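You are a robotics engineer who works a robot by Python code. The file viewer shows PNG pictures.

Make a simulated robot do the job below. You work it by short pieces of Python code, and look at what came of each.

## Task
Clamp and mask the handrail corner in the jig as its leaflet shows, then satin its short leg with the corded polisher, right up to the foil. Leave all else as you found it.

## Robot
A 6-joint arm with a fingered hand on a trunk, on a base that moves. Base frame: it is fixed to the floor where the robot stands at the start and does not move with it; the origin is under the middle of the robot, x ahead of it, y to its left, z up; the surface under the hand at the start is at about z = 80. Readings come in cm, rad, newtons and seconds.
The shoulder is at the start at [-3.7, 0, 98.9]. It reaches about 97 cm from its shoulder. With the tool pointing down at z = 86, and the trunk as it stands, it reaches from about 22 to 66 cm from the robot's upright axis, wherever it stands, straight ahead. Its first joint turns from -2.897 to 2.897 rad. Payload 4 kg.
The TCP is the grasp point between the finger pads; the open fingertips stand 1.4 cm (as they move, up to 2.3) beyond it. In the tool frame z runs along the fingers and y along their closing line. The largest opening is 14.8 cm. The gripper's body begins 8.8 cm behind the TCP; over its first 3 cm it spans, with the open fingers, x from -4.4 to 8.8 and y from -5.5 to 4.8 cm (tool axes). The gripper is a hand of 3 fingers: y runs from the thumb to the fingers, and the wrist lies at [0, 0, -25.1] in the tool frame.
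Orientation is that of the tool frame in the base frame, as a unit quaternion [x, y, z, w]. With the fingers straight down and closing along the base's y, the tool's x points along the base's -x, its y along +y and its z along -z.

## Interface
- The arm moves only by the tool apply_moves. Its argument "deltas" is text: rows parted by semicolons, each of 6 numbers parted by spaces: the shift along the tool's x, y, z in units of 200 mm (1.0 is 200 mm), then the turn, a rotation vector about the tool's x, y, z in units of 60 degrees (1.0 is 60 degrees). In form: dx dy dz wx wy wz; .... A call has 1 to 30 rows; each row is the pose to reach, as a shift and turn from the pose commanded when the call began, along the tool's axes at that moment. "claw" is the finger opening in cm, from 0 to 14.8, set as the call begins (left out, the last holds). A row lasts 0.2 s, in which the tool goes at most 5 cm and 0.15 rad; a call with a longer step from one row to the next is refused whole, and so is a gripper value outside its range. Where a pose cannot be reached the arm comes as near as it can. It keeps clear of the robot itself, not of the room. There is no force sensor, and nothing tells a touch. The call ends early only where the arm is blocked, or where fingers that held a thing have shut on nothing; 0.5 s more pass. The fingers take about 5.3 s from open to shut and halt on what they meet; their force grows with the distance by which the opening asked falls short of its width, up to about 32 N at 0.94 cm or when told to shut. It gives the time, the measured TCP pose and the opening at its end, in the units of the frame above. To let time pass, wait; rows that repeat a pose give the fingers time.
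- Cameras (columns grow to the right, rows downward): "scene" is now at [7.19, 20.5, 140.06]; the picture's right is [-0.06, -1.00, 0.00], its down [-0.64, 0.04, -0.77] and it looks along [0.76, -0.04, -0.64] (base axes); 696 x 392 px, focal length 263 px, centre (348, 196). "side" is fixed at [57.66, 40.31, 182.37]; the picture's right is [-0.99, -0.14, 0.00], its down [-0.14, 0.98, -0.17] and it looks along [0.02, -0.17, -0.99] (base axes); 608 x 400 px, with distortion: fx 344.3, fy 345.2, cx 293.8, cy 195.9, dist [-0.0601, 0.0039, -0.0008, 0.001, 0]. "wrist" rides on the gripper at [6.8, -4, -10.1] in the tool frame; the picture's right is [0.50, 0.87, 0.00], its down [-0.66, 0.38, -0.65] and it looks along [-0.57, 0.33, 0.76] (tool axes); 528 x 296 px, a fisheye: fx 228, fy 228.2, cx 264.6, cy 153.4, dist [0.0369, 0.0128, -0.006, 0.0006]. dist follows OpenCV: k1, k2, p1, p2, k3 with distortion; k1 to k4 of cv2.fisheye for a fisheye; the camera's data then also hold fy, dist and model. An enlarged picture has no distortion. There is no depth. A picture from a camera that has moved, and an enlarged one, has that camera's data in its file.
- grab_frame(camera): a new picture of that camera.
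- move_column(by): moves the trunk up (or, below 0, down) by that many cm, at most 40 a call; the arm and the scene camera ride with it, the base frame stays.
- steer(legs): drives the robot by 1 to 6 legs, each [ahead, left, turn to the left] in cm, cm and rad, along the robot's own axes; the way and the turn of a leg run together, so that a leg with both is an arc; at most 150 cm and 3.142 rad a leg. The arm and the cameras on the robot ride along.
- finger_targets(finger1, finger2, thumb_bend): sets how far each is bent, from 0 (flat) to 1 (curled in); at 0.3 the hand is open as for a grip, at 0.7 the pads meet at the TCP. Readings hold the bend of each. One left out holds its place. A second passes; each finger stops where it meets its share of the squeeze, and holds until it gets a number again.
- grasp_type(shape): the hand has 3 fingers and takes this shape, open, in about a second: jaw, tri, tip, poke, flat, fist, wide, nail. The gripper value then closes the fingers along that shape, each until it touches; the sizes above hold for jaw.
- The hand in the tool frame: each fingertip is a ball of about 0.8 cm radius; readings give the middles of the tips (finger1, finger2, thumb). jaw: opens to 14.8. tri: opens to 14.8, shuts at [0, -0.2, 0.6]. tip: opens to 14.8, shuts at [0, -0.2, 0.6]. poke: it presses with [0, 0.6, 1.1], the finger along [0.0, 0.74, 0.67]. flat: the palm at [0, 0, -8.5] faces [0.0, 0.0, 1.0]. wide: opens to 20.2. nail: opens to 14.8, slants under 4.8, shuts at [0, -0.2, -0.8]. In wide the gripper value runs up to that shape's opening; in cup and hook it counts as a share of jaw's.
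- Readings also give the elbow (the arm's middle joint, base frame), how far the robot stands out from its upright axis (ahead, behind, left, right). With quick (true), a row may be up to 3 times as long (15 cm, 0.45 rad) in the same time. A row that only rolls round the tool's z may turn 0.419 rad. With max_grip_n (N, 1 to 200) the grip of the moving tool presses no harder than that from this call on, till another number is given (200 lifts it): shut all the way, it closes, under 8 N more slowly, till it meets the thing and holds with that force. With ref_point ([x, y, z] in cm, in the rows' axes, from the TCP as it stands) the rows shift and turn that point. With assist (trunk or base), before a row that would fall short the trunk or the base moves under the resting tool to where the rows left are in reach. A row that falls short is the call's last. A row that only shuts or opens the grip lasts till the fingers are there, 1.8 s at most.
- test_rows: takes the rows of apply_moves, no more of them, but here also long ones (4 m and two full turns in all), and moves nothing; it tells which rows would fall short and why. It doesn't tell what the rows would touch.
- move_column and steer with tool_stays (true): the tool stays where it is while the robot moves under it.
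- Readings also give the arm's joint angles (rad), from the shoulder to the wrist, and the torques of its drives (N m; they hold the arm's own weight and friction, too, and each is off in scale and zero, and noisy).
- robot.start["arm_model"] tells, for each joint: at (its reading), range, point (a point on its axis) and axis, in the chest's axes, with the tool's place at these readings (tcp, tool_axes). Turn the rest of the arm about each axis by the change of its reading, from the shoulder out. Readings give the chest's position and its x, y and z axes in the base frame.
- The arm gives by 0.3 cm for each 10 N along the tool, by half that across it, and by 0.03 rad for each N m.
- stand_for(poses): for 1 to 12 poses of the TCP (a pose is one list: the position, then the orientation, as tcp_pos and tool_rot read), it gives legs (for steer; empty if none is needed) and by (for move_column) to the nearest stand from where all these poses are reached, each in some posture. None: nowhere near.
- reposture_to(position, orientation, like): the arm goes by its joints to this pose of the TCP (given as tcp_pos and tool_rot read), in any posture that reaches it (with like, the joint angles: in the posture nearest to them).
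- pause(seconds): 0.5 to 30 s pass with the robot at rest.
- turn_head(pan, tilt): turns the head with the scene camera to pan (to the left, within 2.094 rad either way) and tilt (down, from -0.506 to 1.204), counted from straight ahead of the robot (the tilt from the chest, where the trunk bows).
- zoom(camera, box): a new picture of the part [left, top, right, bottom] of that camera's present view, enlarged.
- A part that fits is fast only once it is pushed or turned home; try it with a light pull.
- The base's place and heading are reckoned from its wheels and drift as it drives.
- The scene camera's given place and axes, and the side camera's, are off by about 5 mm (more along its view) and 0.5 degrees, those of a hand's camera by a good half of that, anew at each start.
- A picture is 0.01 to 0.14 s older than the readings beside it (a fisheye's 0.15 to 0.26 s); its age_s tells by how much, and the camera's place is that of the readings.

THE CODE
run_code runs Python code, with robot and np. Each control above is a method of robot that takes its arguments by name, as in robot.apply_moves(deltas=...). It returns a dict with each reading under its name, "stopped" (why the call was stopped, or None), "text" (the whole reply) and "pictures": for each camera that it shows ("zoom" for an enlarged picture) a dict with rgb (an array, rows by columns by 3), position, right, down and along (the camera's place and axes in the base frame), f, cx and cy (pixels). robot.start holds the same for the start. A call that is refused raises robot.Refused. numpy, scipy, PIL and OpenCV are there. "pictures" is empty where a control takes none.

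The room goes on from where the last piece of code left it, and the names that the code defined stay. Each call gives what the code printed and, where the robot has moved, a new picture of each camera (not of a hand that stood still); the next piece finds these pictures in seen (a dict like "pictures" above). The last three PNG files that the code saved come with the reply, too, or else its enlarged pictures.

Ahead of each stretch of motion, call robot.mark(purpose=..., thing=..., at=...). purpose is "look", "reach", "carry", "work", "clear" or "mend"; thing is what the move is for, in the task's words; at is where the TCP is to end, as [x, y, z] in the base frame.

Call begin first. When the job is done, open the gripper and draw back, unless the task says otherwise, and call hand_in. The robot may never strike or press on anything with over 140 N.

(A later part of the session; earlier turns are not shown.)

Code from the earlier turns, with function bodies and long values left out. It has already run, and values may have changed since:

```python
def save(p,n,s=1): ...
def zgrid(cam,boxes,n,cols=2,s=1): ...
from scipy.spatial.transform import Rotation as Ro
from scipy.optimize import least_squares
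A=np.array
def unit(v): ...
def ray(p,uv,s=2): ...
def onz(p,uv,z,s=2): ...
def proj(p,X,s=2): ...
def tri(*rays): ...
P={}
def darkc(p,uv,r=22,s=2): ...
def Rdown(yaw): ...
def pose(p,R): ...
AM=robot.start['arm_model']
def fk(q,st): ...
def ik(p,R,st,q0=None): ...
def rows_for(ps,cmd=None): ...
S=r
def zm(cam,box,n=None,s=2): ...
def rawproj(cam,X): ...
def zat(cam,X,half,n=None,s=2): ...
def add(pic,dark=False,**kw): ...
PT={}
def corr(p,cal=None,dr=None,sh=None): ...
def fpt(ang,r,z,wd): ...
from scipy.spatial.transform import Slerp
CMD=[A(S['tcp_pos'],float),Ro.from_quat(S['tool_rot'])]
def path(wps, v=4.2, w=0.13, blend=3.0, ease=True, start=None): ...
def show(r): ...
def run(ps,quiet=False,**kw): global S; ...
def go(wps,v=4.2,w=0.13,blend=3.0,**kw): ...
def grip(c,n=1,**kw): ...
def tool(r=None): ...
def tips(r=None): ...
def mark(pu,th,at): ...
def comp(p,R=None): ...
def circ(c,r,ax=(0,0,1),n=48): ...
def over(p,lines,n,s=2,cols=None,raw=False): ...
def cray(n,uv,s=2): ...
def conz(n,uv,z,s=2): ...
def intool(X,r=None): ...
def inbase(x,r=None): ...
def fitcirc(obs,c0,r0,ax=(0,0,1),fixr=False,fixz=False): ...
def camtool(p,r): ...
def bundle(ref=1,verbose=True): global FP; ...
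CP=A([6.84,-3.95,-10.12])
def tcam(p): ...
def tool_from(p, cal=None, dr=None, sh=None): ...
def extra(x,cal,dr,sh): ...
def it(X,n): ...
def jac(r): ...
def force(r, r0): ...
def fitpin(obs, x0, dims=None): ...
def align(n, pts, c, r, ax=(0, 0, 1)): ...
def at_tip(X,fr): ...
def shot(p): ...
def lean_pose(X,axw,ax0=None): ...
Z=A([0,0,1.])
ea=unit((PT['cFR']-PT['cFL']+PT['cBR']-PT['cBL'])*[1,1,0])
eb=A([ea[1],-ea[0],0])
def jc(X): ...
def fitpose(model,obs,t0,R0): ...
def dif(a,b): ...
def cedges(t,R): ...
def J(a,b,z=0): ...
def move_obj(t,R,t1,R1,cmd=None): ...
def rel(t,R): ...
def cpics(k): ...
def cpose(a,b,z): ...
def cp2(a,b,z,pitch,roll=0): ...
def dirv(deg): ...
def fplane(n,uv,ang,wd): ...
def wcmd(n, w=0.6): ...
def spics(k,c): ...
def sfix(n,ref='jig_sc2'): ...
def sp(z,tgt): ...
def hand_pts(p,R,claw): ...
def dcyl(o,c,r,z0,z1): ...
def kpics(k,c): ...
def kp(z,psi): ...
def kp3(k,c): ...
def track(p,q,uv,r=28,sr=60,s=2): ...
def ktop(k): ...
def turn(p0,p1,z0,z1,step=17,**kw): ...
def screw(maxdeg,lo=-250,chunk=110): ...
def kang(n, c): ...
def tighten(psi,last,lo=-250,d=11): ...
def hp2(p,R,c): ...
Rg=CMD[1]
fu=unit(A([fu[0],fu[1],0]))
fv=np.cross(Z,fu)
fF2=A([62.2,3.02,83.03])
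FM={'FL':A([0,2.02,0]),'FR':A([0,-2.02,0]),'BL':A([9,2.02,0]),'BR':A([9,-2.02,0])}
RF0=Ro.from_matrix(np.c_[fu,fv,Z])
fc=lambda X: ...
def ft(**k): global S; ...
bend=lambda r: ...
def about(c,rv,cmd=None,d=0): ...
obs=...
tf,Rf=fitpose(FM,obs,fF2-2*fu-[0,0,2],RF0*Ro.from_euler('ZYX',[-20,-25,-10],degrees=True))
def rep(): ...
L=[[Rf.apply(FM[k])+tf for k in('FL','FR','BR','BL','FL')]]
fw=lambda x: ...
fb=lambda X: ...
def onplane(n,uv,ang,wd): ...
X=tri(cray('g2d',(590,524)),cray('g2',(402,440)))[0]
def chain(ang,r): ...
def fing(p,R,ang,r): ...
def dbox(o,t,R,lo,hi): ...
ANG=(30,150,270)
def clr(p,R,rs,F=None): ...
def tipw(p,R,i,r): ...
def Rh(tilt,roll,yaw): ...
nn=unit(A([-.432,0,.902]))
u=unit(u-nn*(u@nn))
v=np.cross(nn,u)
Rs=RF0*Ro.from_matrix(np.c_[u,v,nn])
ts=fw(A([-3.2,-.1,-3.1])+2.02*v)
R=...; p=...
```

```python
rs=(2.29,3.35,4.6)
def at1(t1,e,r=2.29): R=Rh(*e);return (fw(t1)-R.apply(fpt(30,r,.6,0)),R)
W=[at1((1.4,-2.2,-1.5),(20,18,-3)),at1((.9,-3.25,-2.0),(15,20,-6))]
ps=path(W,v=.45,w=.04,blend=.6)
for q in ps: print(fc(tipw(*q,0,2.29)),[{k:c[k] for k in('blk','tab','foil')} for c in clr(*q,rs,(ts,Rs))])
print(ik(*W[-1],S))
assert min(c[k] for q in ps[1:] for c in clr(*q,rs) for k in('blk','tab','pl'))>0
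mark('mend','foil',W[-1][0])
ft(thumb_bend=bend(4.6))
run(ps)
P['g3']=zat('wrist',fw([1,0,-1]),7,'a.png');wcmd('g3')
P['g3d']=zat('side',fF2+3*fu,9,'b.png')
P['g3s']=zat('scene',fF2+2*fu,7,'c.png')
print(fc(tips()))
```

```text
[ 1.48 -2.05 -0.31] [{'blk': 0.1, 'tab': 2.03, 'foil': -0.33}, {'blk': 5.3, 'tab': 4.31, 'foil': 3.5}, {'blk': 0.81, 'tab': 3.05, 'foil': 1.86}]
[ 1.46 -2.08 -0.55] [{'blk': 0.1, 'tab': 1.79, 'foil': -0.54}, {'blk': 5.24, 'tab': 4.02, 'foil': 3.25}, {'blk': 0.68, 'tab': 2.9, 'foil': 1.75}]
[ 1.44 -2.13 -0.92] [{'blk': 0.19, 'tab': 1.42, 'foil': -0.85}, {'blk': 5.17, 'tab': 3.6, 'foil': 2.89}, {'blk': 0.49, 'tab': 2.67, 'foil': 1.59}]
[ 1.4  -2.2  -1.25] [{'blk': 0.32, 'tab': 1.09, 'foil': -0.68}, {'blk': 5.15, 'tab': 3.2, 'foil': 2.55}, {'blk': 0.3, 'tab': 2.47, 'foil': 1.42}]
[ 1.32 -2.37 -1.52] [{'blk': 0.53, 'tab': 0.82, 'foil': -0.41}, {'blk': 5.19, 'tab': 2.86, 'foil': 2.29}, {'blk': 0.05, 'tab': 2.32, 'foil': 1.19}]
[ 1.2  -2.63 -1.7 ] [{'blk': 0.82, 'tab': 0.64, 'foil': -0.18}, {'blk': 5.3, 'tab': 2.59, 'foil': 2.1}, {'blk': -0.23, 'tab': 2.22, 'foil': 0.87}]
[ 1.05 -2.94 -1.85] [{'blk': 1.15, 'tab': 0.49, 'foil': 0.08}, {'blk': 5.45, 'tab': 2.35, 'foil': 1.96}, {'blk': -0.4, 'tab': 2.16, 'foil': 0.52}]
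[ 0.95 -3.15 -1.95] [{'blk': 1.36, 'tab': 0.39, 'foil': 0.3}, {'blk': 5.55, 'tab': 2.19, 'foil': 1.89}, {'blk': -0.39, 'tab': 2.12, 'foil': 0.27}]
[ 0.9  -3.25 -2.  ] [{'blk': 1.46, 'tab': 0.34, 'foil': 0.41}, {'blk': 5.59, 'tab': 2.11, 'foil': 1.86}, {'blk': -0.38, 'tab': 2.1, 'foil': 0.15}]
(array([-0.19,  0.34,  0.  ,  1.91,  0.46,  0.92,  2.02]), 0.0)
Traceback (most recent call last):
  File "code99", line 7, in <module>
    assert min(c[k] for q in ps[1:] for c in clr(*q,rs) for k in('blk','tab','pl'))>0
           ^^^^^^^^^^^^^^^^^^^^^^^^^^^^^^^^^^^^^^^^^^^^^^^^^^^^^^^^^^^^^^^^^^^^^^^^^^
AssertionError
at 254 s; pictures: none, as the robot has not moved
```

```python
rs=(2.29,3.35,5.2)
W=[at1((1.35,-2.2,-1.5),(20,17,3)),at1((.7,-3.15,-2.05),(15,17,5))]
ps=path(W,v=.45,w=.04,blend=.6)
for q in ps: print(fc(tipw(*q,0,2.29)),[{k:c[k] for k in('blk','tab','foil')} for c in clr(*q,rs,(ts,Rs))])
print(ik(*W[-1],S))
assert min(c[k] for q in ps[1:] for c in clr(*q,rs) for k in('blk','tab','pl'))>0
mark('mend','foil',W[-1][0])
ft(thumb_bend=bend(5.2))
run(ps)
P['g3']=zat('wrist',fw([1,0,-1]),7,'a.png');wcmd('g3')
P['g3d']=zat('side',fF2+3*fu,9,'b.png')
P['g3s']=zat('scene',fF2+2*fu,7,'c.png')
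print(fc(tips()))
```

```text
[ 1.48 -2.05 -0.32] [{'blk': 0.09, 'tab': 2.02, 'foil': -0.33}, {'blk': 5.32, 'tab': 4.3, 'foil': 3.5}, {'blk': 1.22, 'tab': 3.05, 'foil': 2.38}]
[ 1.45 -2.08 -0.57] [{'blk': 0.07, 'tab': 1.77, 'foil': -0.55}, {'blk': 5.29, 'tab': 4.0, 'foil': 3.25}, {'blk': 1.15, 'tab': 2.88, 'foil': 2.25}]
[ 1.41 -2.13 -0.95] [{'blk': 0.13, 'tab': 1.39, 'foil': -0.87}, {'blk': 5.27, 'tab': 3.55, 'foil': 2.89}, {'blk': 1.05, 'tab': 2.63, 'foil': 2.07}]
[ 1.34 -2.22 -1.29] [{'blk': 0.23, 'tab': 1.05, 'foil': -0.66}, {'blk': 5.32, 'tab': 3.13, 'foil': 2.57}, {'blk': 0.95, 'tab': 2.41, 'foil': 1.87}]
[ 1.23 -2.38 -1.56] [{'blk': 0.44, 'tab': 0.78, 'foil': -0.4}, {'blk': 5.45, 'tab': 2.78, 'foil': 2.33}, {'blk': 0.81, 'tab': 2.22, 'foil': 1.6}]
[ 1.07 -2.62 -1.74] [{'blk': 0.73, 'tab': 0.6, 'foil': -0.18}, {'blk': 5.64, 'tab': 2.49, 'foil': 2.22}, {'blk': 0.67, 'tab': 2.07, 'foil': 1.27}]
[ 0.88 -2.88 -1.9 ] [{'blk': 1.05, 'tab': 0.44, 'foil': 0.08}, {'blk': 5.86, 'tab': 2.24, 'foil': 2.2}, {'blk': 0.6, 'tab': 1.95, 'foil': 0.91}]
[ 0.76 -3.06 -2.  ] [{'blk': 1.26, 'tab': 0.34, 'foil': 0.28}, {'blk': 6.02, 'tab': 2.07, 'foil': 2.21}, {'blk': 0.6, 'tab': 1.87, 'foil': 0.68}]
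[ 0.7  -3.15 -2.05] [{'blk': 1.37, 'tab': 0.29, 'foil': 0.38}, {'blk': 6.09, 'tab': 1.98, 'foil': 2.23}, {'blk': 0.61, 'tab': 1.83, 'foil': 0.56}]
(array([-0.24,  0.36,  0.  ,  1.85,  0.33,  0.99,  1.98]), 0.0)
t 255.2 tcp [62.82, 2.52, 84.21] err [-0.01 -0.04 -0.1 ] rot [0.05 0.07 0.24] w 5.19 stopped None
  bend [0.62, 0.56, 0.46] tips [[1.97, 1.17, 0.67], [-2.87, 1.72, 0.6], [0.02, -5.22, 0.62]] 
  q [-0.258, 0.449, 0.0, 1.653, 0.291, 1.23, 2.147] tau [-0.11, -27.26, 0.44, -7.94, 0.28, 0.57, -0.04] chest [15.76, -8.88, 99.52]
t 257.3 tcp [61.66, 1.31, 82.42] err [ 0.09 -0.19  0.02] rot [ 0.18 -0.05  0.13] w 5.17 stopped None
  bend [0.62, 0.56, 0.46] tips [[1.95, 1.19, 0.53], [-2.87, 1.72, 0.6], [0.02, -5.22, 0.62]] 
  q [-0.234, 0.36, 0.0, 1.848, 0.333, 0.99, 1.979] tau [-0.05, -25.14, 0.58, -8.01, 0.25, 0.4, -0.06] chest [15.76, -8.88, 99.52]
[[ 0.8  -3.37 -1.96]
 [-3.63 -2.21 -0.35]
 [ 1.68  3.11 -0.5 ]]
at 257 s; pictures: scene, wrist, side, a.png, b.png, c.png
```

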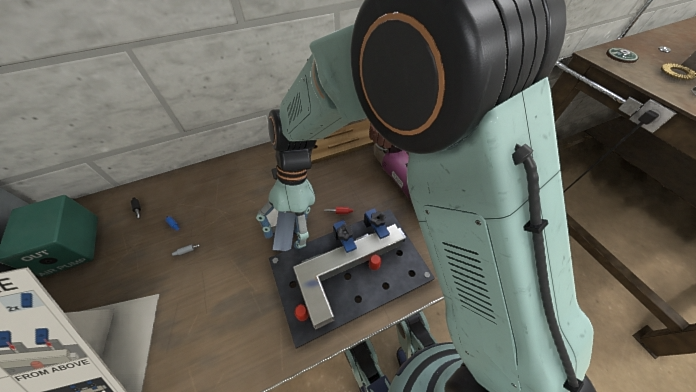

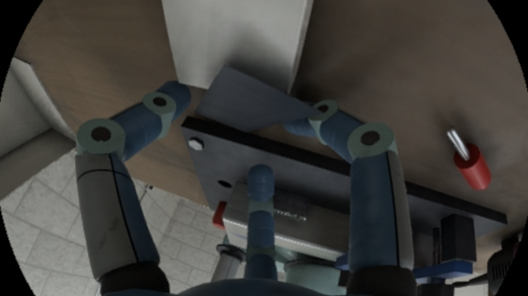

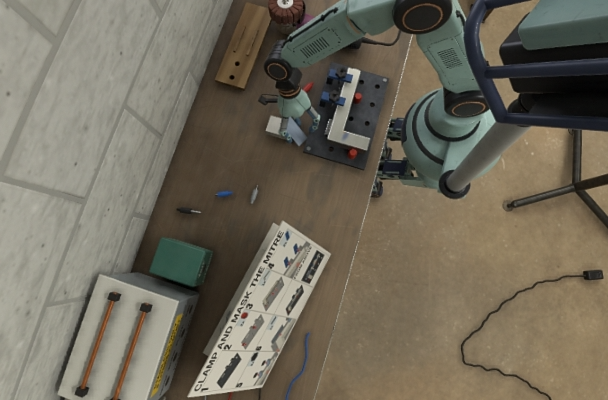

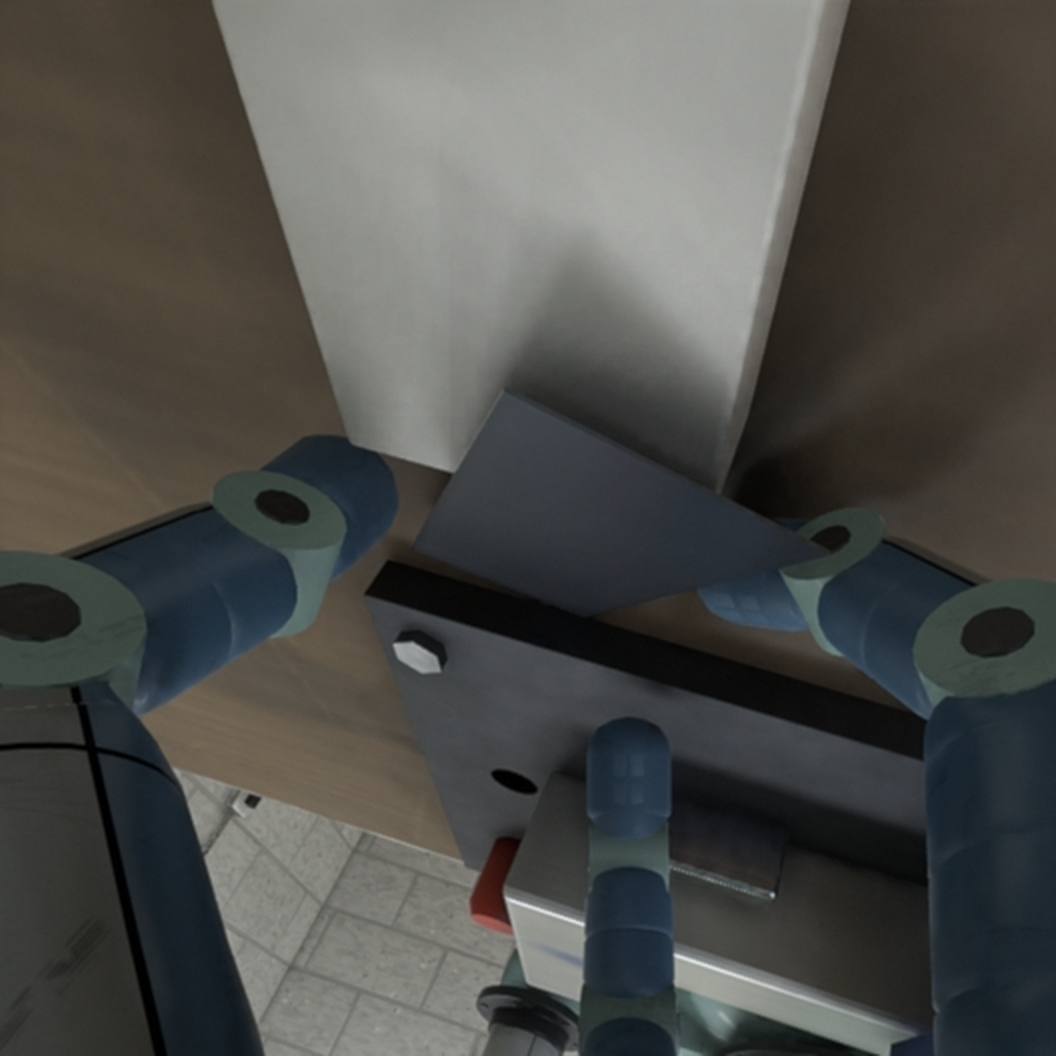

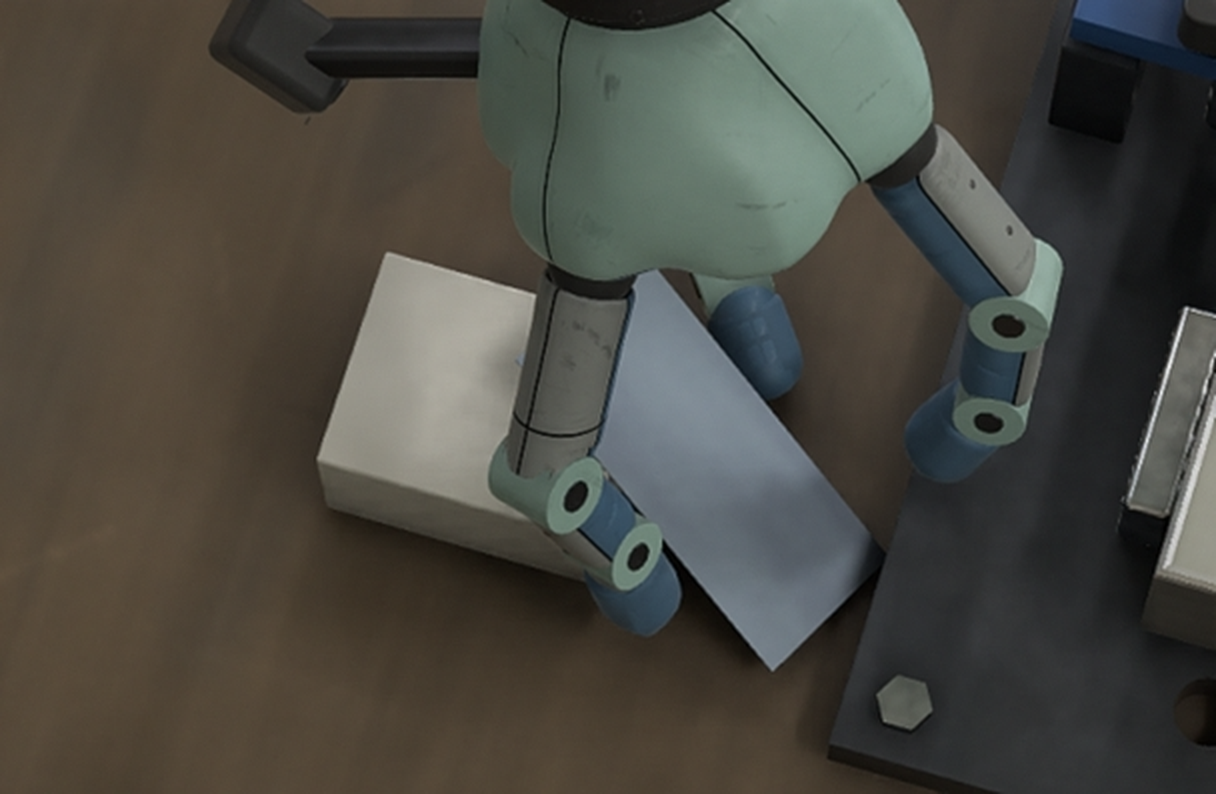

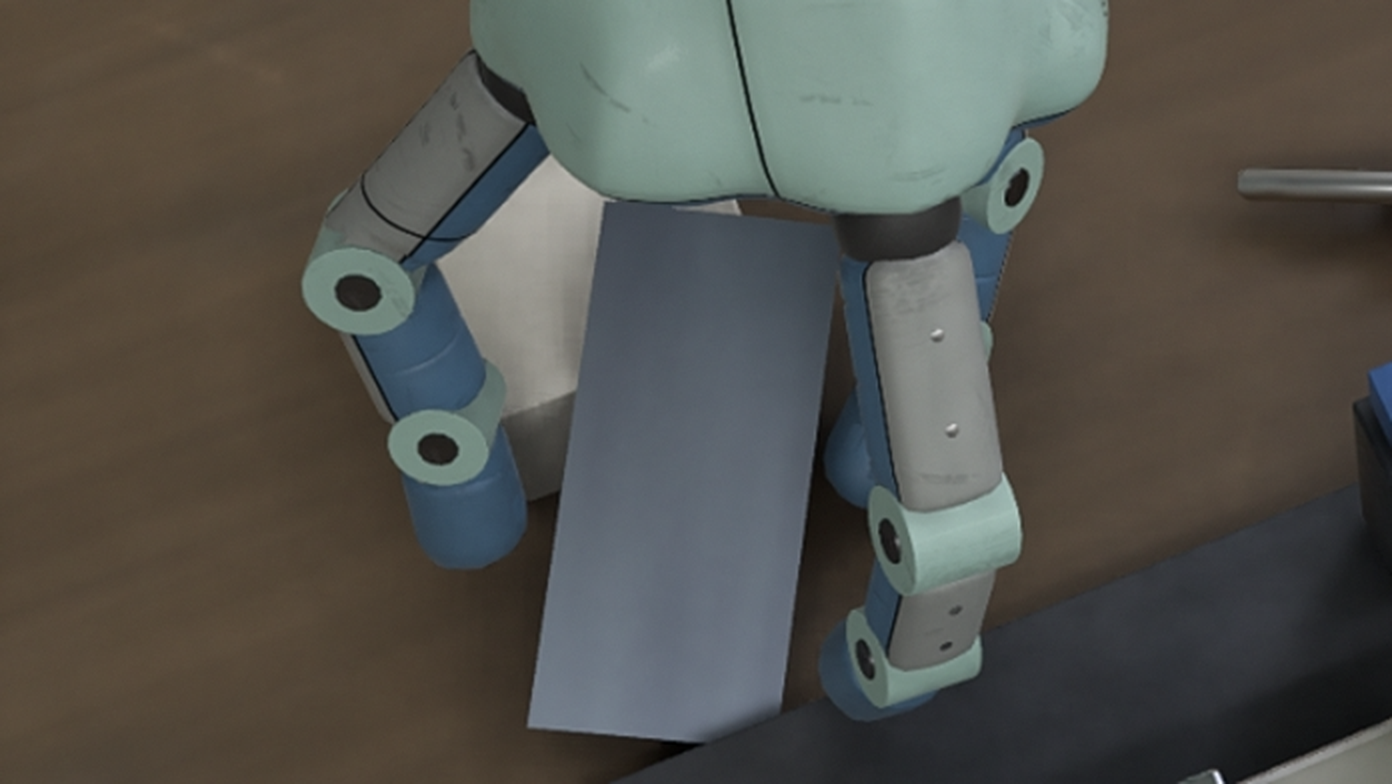

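```python
obs={'g3':{'FL':(414,548),'BL':(506,392),'BR':(834,550),'FR':(590,618)},'g3d':{'FL':(773,669),'BL':(515,361)},'g3s':{'FL':(528,726),'BL':(605,202)}}
tf,Rf=fitpose(FM,obs,ts,Rs);rep()
print(RF0.inv().apply(Rf.as_matrix().T))
L=[[Rf.apply(FM[k])+tf for k in('FL','FR','BR','BL','FL')],[fw(x) for x in([3.15,2.55,-.1],[9.4,2.55,-.1],[9.4,-2.55,-.1],[3.15,-2.55,-.1],[3.15,2.55,-.1],[3.15,2.55,-3.16],[3.15,-2.55,-3.16])]]
over(P['g3'],L,'a.png');over(P['g3s'],L,'b.png');over(P['g3d'],L,'c.png')
```

```text
res [-1.  1. -1. -2. -3.  0. -5. -3. -0. -2.  1. -4. 11.  1.  8.  0.]
[-2.28  1.83 -2.77] [-29.51 -22.67  13.25]
FL [-1.46  3.62 -2.34] [61.32  6.83 80.69]
FR [-3.09  0.03 -3.2 ] [59.15  3.52 79.83]
BL [ 5.76 -0.47  1.13] [67.82  1.67 84.16]
BR [ 4.14 -4.06  0.27] [65.66 -1.63 83.3 ]
com [ 1.34 -0.22 -1.04] n [-0.44 -0.01  0.9 ]
tips in foil frame [[ 5.14 -3.21 -0.55]
 [ 1.68 -3.63  2.82]
 [ 3.47  3.22  0.29]] 
in block frame [[ 0.8  -3.37 -1.96]
 [-3.63 -2.21 -0.35]
 [ 1.68  3.11 -0.5 ]]
[[ 0.8  -0.45  0.39]
 [ 0.4   0.89  0.21]
 [-0.44 -0.01  0.9 ]]
at 257 s; pictures: a.png, b.png, c.png
```

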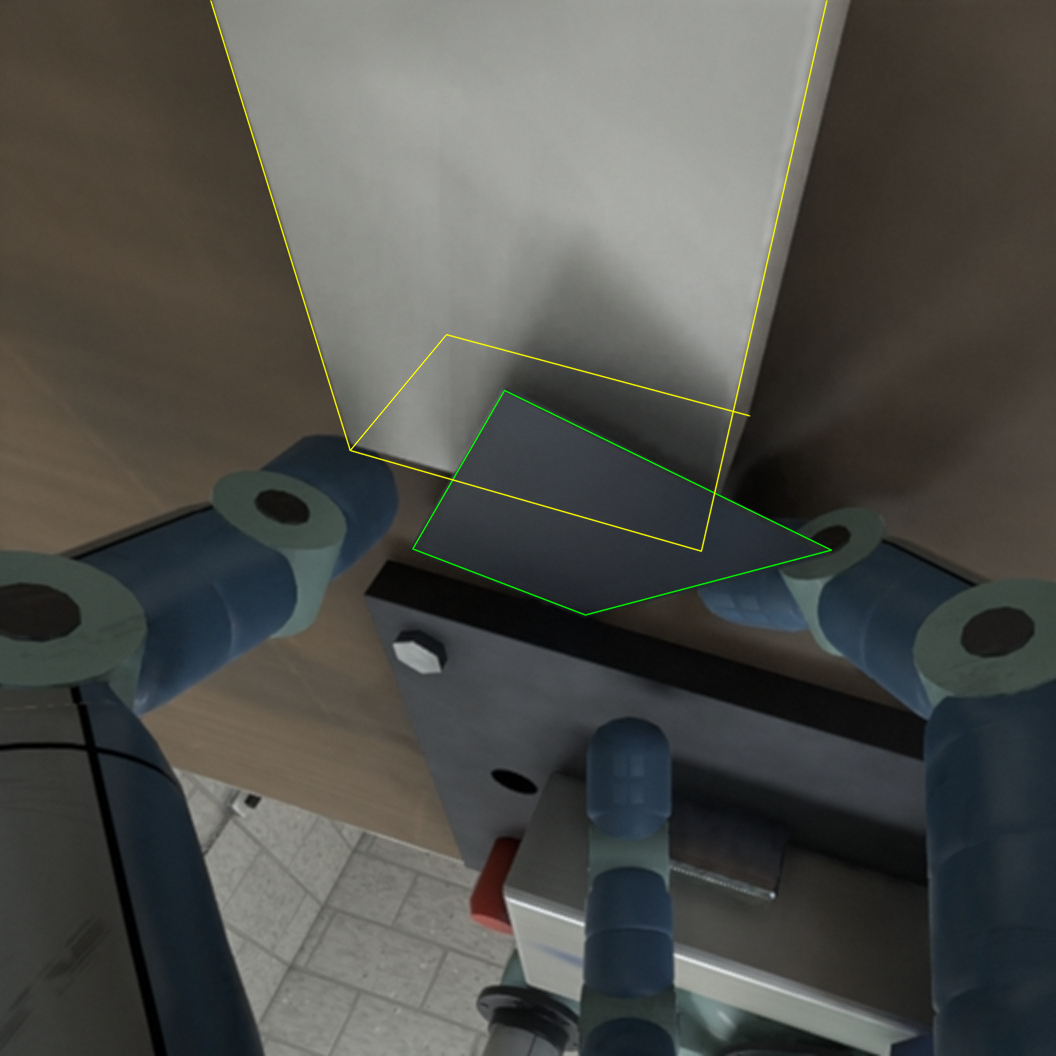

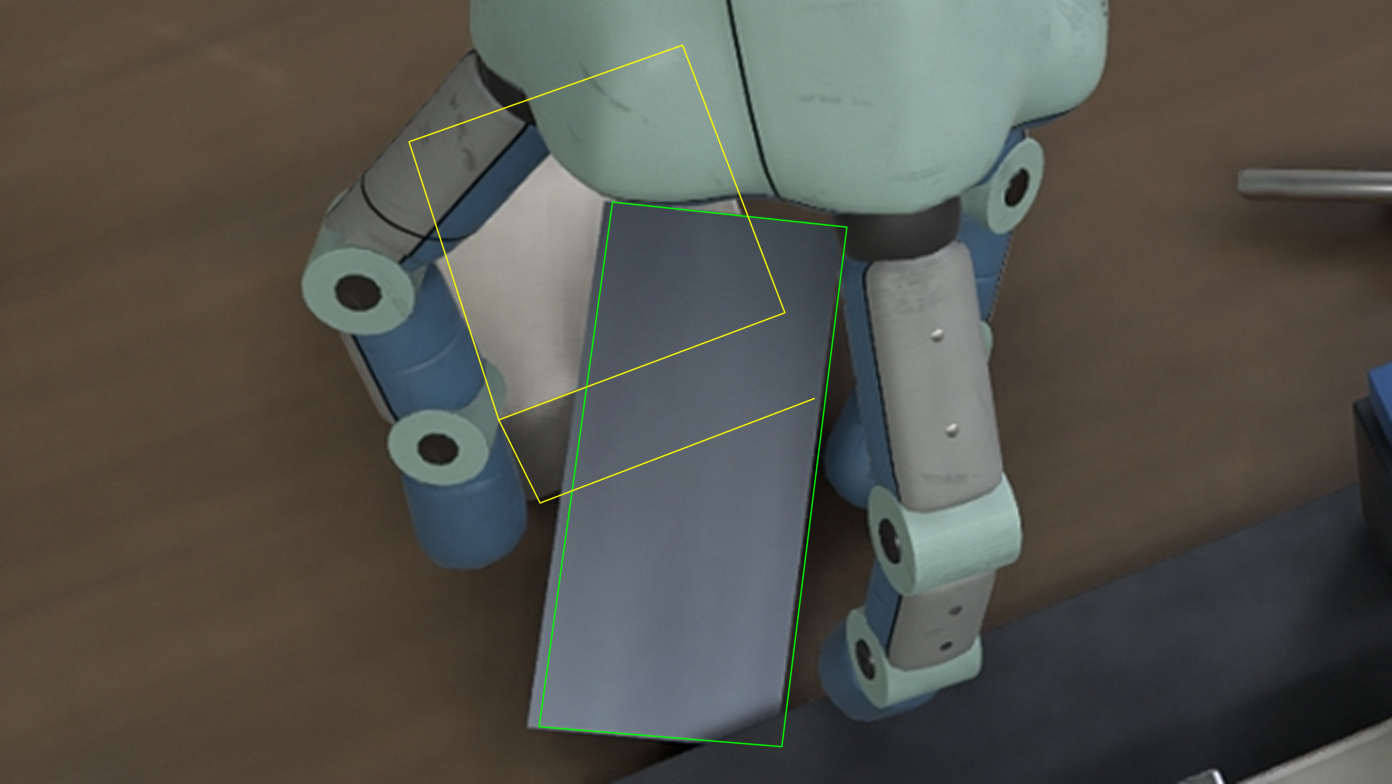

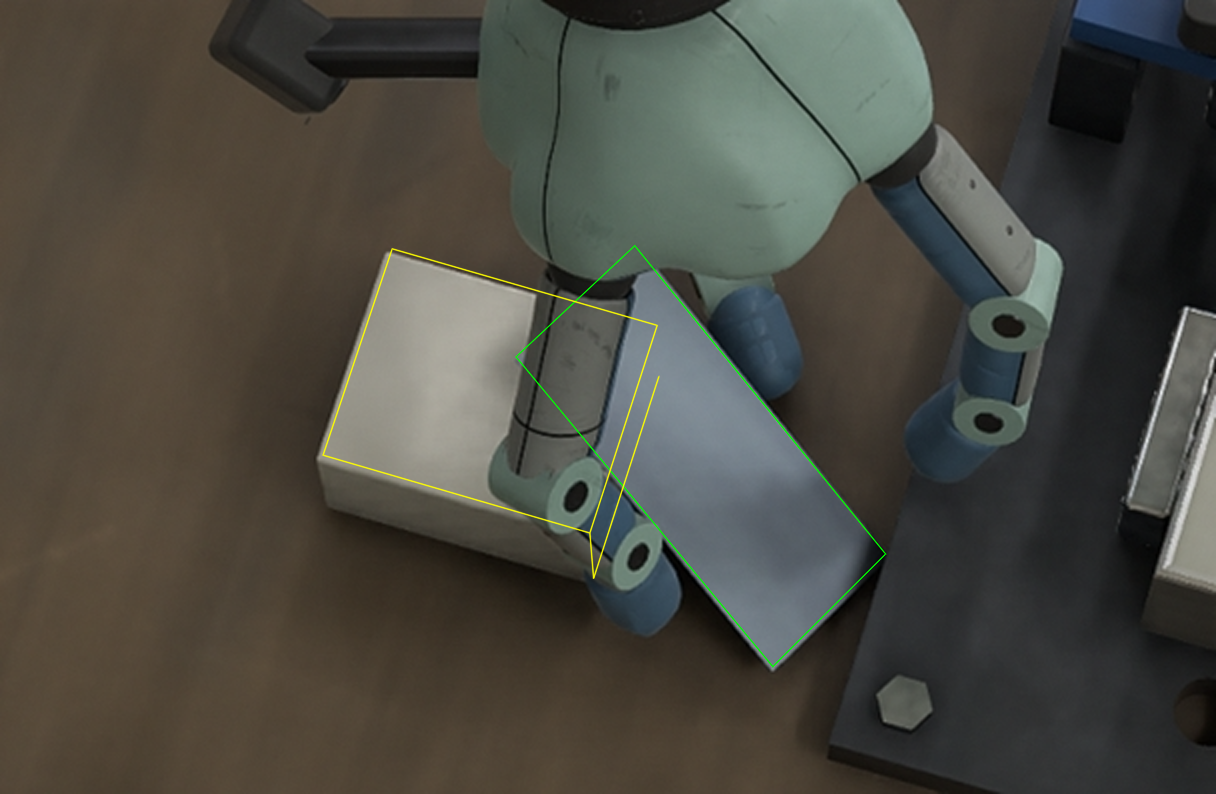

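```python
def cradle(F,T,x0=None):
    # T: ball centres (finger1, finger2, thumb) in the foil frame
    X=F[1].apply(A(T,float))+F[0];R0=F[1]*RF0.inv()*Rh(0,0,72)
    f=lambda x:np.concatenate([(Ro.from_rotvec(x[3:6])*R0).apply(fpt(ANG[i],x[6+i],.6,0))+x[:3]-X[i] for i in range(3)])
    s=least_squares(f,np.r_[X.mean(0),0,0,0,4,3,3]);return s.x[:3],Ro.from_rotvec(s.x[3:6])*R0,s.x[6:]
tf=tf+[0,0,.05]
F1=(tf,Rf)
FRw=Rf.apply(FM['FR'])+tf;Aw=Rf.apply([5.8,2.02,0])+tf
F2=about(FRw,-unit(Aw-FRw)*np.radians(14),F1)
print([fc(F2[1].apply(FM[k])+F2[0]) for k in FM])
RJm=Ro.from_matrix(np.c_[eb,ea,Z]) if np.linalg.det(np.c_[eb,ea,Z])>0 else None
def cjig(p,R,rs):
    o=np.vstack([fing(p,R,a,r) for a,r in zip(ANG,rs)]+[hp2(p,R,5)[72:]])
    B=lambda a0,a1,b0,b1,z:dbox(o,PT['hB'],RJm,[b0,a0,-1.2],[b1,a1,z])
    return dict(long=B(1.3,25.5,-8.5,-4.5,4),short=B(1.3,5.3,-8.5,3.7,4),fence=B(3.3,8.3,-9.6,-8.5,2.2),strap=B(12.65,15.05,-14,-6,5),knob=round(dcyl(o,[52.89,-7.61],1.8,81,88),2),pin=round(dcyl(o,PT['hB'],1.2,81,84.1),2))
p2,R2,rs2=cradle(F2,[(9.5,.6,-.85),(4.25,-2.47,-.88),(3.3,2.6,-.9)])
print(p2,rs2,ik(p2,R2,S),cjig(p2,R2,rs2))
for c in clr(p2,R2,rs2,F2):print(c)
ro=rs2+[1.0,0,1.5]
ax=unit(tipw(p2,R2,0,rs2[0])-tipw(p2,R2,2,rs2[2]))
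H1=about(tipw(p2,R2,2,rs2[2]),ax*np.radians(7),(p2,R2))
H0=(H1[0]-.75*unit(Rf.apply([0,1,0])*[1,1,0])+[0,0,.15],H1[1])
for H in(H0,H1):
    print()
    for c in clr(*H,ro,F1):print(c)
print()
for c in clr(p2,R2,ro,F2):print(c)
```

```text
[array([-1.1 ,  3.54, -3.01]), array([-3.09,  0.03, -3.15]), array([ 5.56, -0.42,  1.57]), array([ 3.57, -3.93,  1.43])]
[64.04  2.16 82.4 ] [4.26 2.71 3.24] (array([-0.67,  0.25,  0.  ,  2.15, -1.11,  0.66,  3.  ]), 1.31) {'long': 3.99, 'short': 3.99, 'fence': 3.36, 'strap': 6.64, 'knob': 6.74, 'pin': 11.76}
{'blk': 0.32, 'pl': 8.53, 'tab': 3.38, 'foil': -0.01, 'at': [9.5, 0.6, -0.85]}
{'blk': 2.09, 'pl': 1.12, 'tab': 0.58, 'foil': 0.02, 'at': [4.25, -2.47, -0.88]}
{'blk': 0.29, 'pl': 3.24, 'tab': 0.26, 'foil': -0.04, 'at': [3.3, 2.6, -0.9]}

{'blk': 1.1, 'pl': 9.21, 'tab': 4.09, 'foil': 0.89, 'at': [10.66, -0.04, 0.42]}
{'blk': 2.2, 'pl': 0.64, 'tab': 0.27, 'foil': 0.57, 'at': [4.54, -3.36, -0.44]}
{'blk': 0.85, 'pl': 2.66, 'tab': 0.06, 'foil': 0.27, 'at': [2.67, 2.84, -1.32]}

{'blk': 0.88, 'pl': 9.44, 'tab': 3.94, 'foil': 0.72, 'at': [10.54, 0.66, 0.14]}
{'blk': 1.81, 'pl': 0.72, 'tab': 0.12, 'foil': 0.07, 'at': [4.42, -2.66, -0.72]}
{'blk': 0.98, 'pl': 2.82, 'tab': -0.09, 'foil': 1.01, 'at': [2.55, 3.54, -1.6]}

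{'blk': 0.84, 'pl': 9.45, 'tab': 3.9, 'foil': 0.84, 'at': [10.49, 0.73, -0.84]}
{'blk': 2.09, 'pl': 1.12, 'tab': 0.58, 'foil': 0.02, 'at': [4.25, -2.47, -0.88]}
{'blk': 0.93, 'pl': 3.14, 'tab': -0.18, 'foil': 1.05, 'at': [2.38, 3.79, -0.91]}
at 257 s; pictures: none, as the robot has not moved
```

```python
F2=about(FRw,-unit(Aw-FRw)*np.radians(10),F1)
p2,R2,rs2=cradle(F2,[(9.5,.75,-.85),(4.25,-2.47,-.88),(3.15,2.6,-.9)])
print(p2,rs2,ik(p2,R2,S),cjig(p2,R2,rs2))
for c in clr(p2,R2,rs2,F2):print(c)
ro=rs2+[.9,0,1.4]
ax=unit(tipw(p2,R2,0,rs2[0])-tipw(p2,R2,2,rs2[2]))
H1=about(tipw(p2,R2,2,rs2[2]),ax*np.radians(6.5),(p2,R2),d=A([0,0,.05]))
H0=(H1[0]-.6*unit(Rf.apply([0,1,0])*[1,1,0])+[0,0,.1],H1[1])
for H in(H0,H1):
    print(ik(*H,S))
    for c in clr(*H,ro,F1):print(c)
rn=(2.29,3.35,5.2)
Ha=(CMD[0]+RF0.apply([-.5,-.3,2.6]),CMD[1])
slp=Slerp([0,1],Ro.concatenate([CMD[1],H0[1]]))
Hb=((CMD[0]+H0[0])/2+[0,0,4.3],slp(.45))
Hc=(H0[0]+2.2*Rf.apply(Z),H0[1])
pa=path([Ha],v=.9);pb=path([Hb,Hc,H0],v=1.4,w=.11,blend=1.5,start=Ha)
print(len(pa),len(pb))
for q in pa: print([(min(c['blk'],c['pl'],c['tab']),c['foil']) for c in clr(*q,rn,F1)])
qq=None
for i,q in enumerate(pb):
    rr=A(rn)+np.clip(ro-rn,-.26*i,.26*i);qq,e=ik(*q,S,qq)
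    print([(min(c['blk'],c['pl'],c['tab']),c['foil']) for c in clr(*q,rr,F1)],qq,e)
```

```text
[64.06  2.21 82.28] [4.34 2.71 3.27] (array([-0.64,  0.23,  0.  ,  2.19, -1.15,  0.57,  3.  ]), 0.84) {'long': 4.12, 'short': 4.12, 'fence': 3.48, 'strap': 6.26, 'knob': 6.47, 'pin': 12.03}
{'blk': 0.12, 'pl': 8.63, 'tab': 3.18, 'foil': -0.02, 'at': [9.5, 0.75, -0.85]}
{'blk': 2.01, 'pl': 1.09, 'tab': 0.4, 'foil': 0.03, 'at': [4.25, -2.47, -0.88]}
{'blk': 0.46, 'pl': 3.15, 'tab': 0.29, 'foil': -0.04, 'at': [3.15, 2.6, -0.9]}
(array([-0.58,  0.17,  0.  ,  2.24, -1.22,  0.46,  3.  ]), 2.83)
{'blk': 0.76, 'pl': 9.28, 'tab': 3.81, 'foil': 0.73, 'at': [10.54, 0.27, 0.08]}
{'blk': 2.04, 'pl': 0.65, 'tab': 0.1, 'foil': 0.46, 'at': [4.48, -3.16, -0.64]}
{'blk': 1.09, 'pl': 2.65, 'tab': 0.18, 'foil': 0.31, 'at': [2.48, 2.97, -1.14]}
(array([-0.59,  0.19,  0.  ,  2.23, -1.21,  0.47,  3.  ]), 2.81)
{'blk': 0.65, 'pl': 9.48, 'tab': 3.71, 'foil': 0.64, 'at': [10.46, 0.83, -0.13]}
{'blk': 1.75, 'pl': 0.74, 'tab': 0.0, 'foil': 0.11, 'at': [4.4, -2.6, -0.85]}
{'blk': 1.19, 'pl': 2.78, 'tab': 0.08, 'foil': 0.9, 'at': [2.39, 3.53, -1.35]}
5 14
[(0.58, 0.28), (1.11, 2.62), (0.76, 0.57)]
[(1.16, 0.25), (1.69, 3.14), (1.07, 0.9)]
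[(1.78, 0.66), (2.56, 3.93), (1.58, 1.57)]
[(2.02, 1.1), (3.13, 4.47), (2.0, 2.06)]
[(2.17, 1.35), (3.42, 4.75), (2.24, 2.32)]
[(2.08, 1.35), (3.45, 4.71), (2.31, 2.44)] [-0.25  0.29  0.    1.86  0.3   1.01  2.01] 0.0
[(1.85, 1.3), (3.46, 4.46), (2.45, 2.56)] [-0.27  0.27  0.    1.88  0.25  0.97  2.02] 0.0
[(1.6, 1.34), (3.54, 4.21), (2.62, 2.76)] [-0.31  0.23  0.    1.91  0.17  0.9   2.05] 0.0
[(1.67, 1.5), (3.73, 4.07), (2.79, 3.03)] [-0.35  0.2   0.    1.95  0.08  0.83  2.09] 0.0
[(2.05, 1.71), (3.94, 3.98), (2.93, 3.25)] [-0.39  0.17  0.    1.98 -0.02  0.76  2.14] 0.0
[(2.36, 1.79), (3.89, 3.71), (2.87, 3.2)] [-0.43  0.15  0.    2.03 -0.14  0.69  2.21] 0.0
[(2.41, 1.72), (3.52, 3.22), (2.59, 2.83)] [-0.48  0.13  0.    2.08 -0.3   0.61  2.32] 0.0
[(2.39, 1.65), (3.1, 2.68), (2.29, 2.35)] [-0.52  0.12  0.    2.14 -0.49  0.54  2.47] 0.0
[(2.4, 1.65), (2.74, 2.17), (2.08, 1.85)] [-0.55  0.11  0.    2.2  -0.74  0.49  2.68] 0.0
[(2.46, 1.69), (2.36, 1.69), (1.96, 1.34)] [-0.59  0.11  0.    2.26 -1.03  0.47  2.93] 0.0
[(2.51, 1.71), (1.92, 1.22), (1.93, 0.77)] [-0.61  0.12  0.    2.27 -1.17  0.48  3.  ] 1.45
[(1.93, 1.22), (1.24, 0.53), (1.4, 0.15)] [-0.6   0.14  0.    2.26 -1.21  0.47  3.  ] 2.45
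[(1.17, 0.81), (0.51, 0.33), (0.59, 0.23)] [-0.59  0.16  0.    2.25 -1.22  0.46  3.  ] 2.7
[(0.76, 0.73), (0.1, 0.46), (0.18, 0.31)] [-0.58  0.17  0.    2.24 -1.22  0.46  3.  ] 2.83
at 257 s; pictures: none, as the robot has not moved
```

```python
print(robot.test_rows(deltas=rows_for([Ha,Hb,Hc,H0]))['text'])
print(robot.stand_for(poses=[pose(*H) for H in(Hc,H0,(p2,R2))])['text'])
def shifted(dx,dy,dz=0,dth=0,st=None):
    st=dict(st or S);x,y,h=st['robot x, y, heading'];D=Ro.from_euler('z',dth);c=A([x,y,0]);d=Ro.from_euler('z',h).apply([dx,dy,dz])
    st['chest position']=D.apply(A(st['chest position'])-c)+c+d;st['chest axes']=D.apply(A(st['chest axes']));st['robot x, y, heading']=[x+d[0],y+d[1],h+dth];return st
for d in[(-5,0),(-10,0),(-15,0),(0,5),(0,10),(0,-5),(0,-10),(0,0,-4)]: print(d,ik(*Hc,shifted(*d),qq),ik(p2,R2,shifted(*d),qq))
def cradle(F,T,yaw=72):
    X=F[1].apply(A(T,float))+F[0];R0=F[1]*RF0.inv()*Rh(0,0,yaw)
    f=lambda x:np.concatenate([(Ro.from_rotvec(x[3:6])*R0).apply(fpt(ANG[i],x[6+i],.6,0))+x[:3]-X[i] for i in range(3)])
    s=least_squares(f,np.r_[X.mean(0),0,0,0,3,3,3]);return s.x[:3],Ro.from_rotvec(s.x[3:6])*R0,s.x[6:]
p3,R3,rs3=cradle(F2,[(3.35,2.52,-.9),(9.5,.6,-.85),(4.25,-2.55,-.88)],192)
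print(p3,rs3,ik(p3,R3,S,qq-[0,0,0,0,0,0,2]),cjig(p3,R3,rs3),'cam',fc(R3.apply(CP)+p3),fc(J(1.3,-8.5,4)))
for c in clr(p3,R3,rs3,F2):print(c)
pc=CMD[1].apply(CP)+CMD[0]
P['camd']=zat('side',pc,6,None);P['cams']=zat('scene',pc,6,None)
p,R=tool()
for n,f in(('camd','a.png'),('cams','b.png')):
    q=corr(P[n]);c=R.apply(CP+[.6,-.35,-.9])+p
    over(P[n],[[c+r*(np.cos(u)*q['right']+np.sin(u)*q['down']) for u in np.linspace(0,6.29,30)] for r in(1.8,2.5)],f)
```

```text
would fall short: row 3, 4 (row 3: joint 6 at its end (1 is at the shoulder); short by 0.5 cm and 0.105 rad; another posture of the arm reaches the last pose; with assist the robot looks for a place from which the rows are in reach)
fingertips at the last pose, as now bent (base frame): [[65.8, 0.4, 82.9], [61.7, -0.5, 80.5], [64.3, 6.5, 80.7]]
legs: []
by: 0.0
(-5, 0) (array([-0.55,  0.19,  0.  ,  2.17, -1.25,  0.46,  3.  ]), 0.97) (array([-0.58,  0.3 ,  0.  ,  2.07, -1.14,  0.55,  2.94]), 0.0)
(-10, 0) (array([-0.5 ,  0.27,  0.  ,  2.05, -1.25,  0.43,  2.95]), 0.0) (array([-0.52,  0.37,  0.  ,  1.92, -1.04,  0.55,  2.76]), 0.0)
(-15, 0) (array([-0.45,  0.36,  0.  ,  1.89, -1.09,  0.43,  2.74]), 0.0) (array([-0.47,  0.45,  0.  ,  1.75, -0.92,  0.57,  2.59]), 0.0)
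(0, 5) (array([-0.48,  0.05,  0.  ,  2.36, -1.3 ,  0.4 ,  3.  ]), 2.02) (array([-0.52,  0.17,  0.  ,  2.28, -1.24,  0.49,  3.  ]), 0.79)
(0, 10) (array([-0.34,  0.  ,  0.  ,  2.43, -1.4 ,  0.3 ,  3.  ]), 1.82) (array([-0.39,  0.12,  0.  ,  2.35, -1.34,  0.4 ,  3.  ]), 0.69)
(0, -5) (array([-0.72,  0.19,  0.  ,  2.18, -1.13,  0.57,  3.  ]), 2.33) (array([-0.74,  0.3 ,  0.  ,  2.09, -1.08,  0.64,  3.  ]), 0.81)
(0, -10) (array([-0.81,  0.27,  0.  ,  2.06, -1.07,  0.64,  3.  ]), 2.31) (array([-0.82,  0.37,  0.  ,  1.97, -1.02,  0.72,  3.  ]), 0.64)
(0, 0, -4) (array([-0.65,  0.03,  0.  ,  2.29, -1.19,  0.54,  3.  ]), 0.43) (array([-0.66,  0.14,  0.  ,  2.19, -1.07,  0.62,  2.92]), 0.0)
[64.09  2.13 82.32] [3.17 4.25 2.77] (array([-0.64,  0.23,  0.  ,  2.21, -1.23,  0.57,  1.02]), 0.0) {'long': 2.53, 'short': 2.53, 'fence': 3.22, 'strap': 6.11, 'knob': 6.21, 'pin': 5.9} cam [-9.06  3.6   4.27] [-9.23  0.59  2.02]
{'blk': 0.35, 'pl': 3.26, 'tab': 0.37, 'foil': 0.04, 'at': [3.35, 2.52, -0.9]}
{'blk': 0.11, 'pl': 8.56, 'tab': 3.17, 'foil': -0.01, 'at': [9.5, 0.6, -0.85]}
{'blk': 2.04, 'pl': 1.43, 'tab': 0.39, 'foil': -0.04, 'at': [4.25, -2.55, -0.88]}
at 257 s; pictures: scene, wrist, side, a.png, b.png
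```

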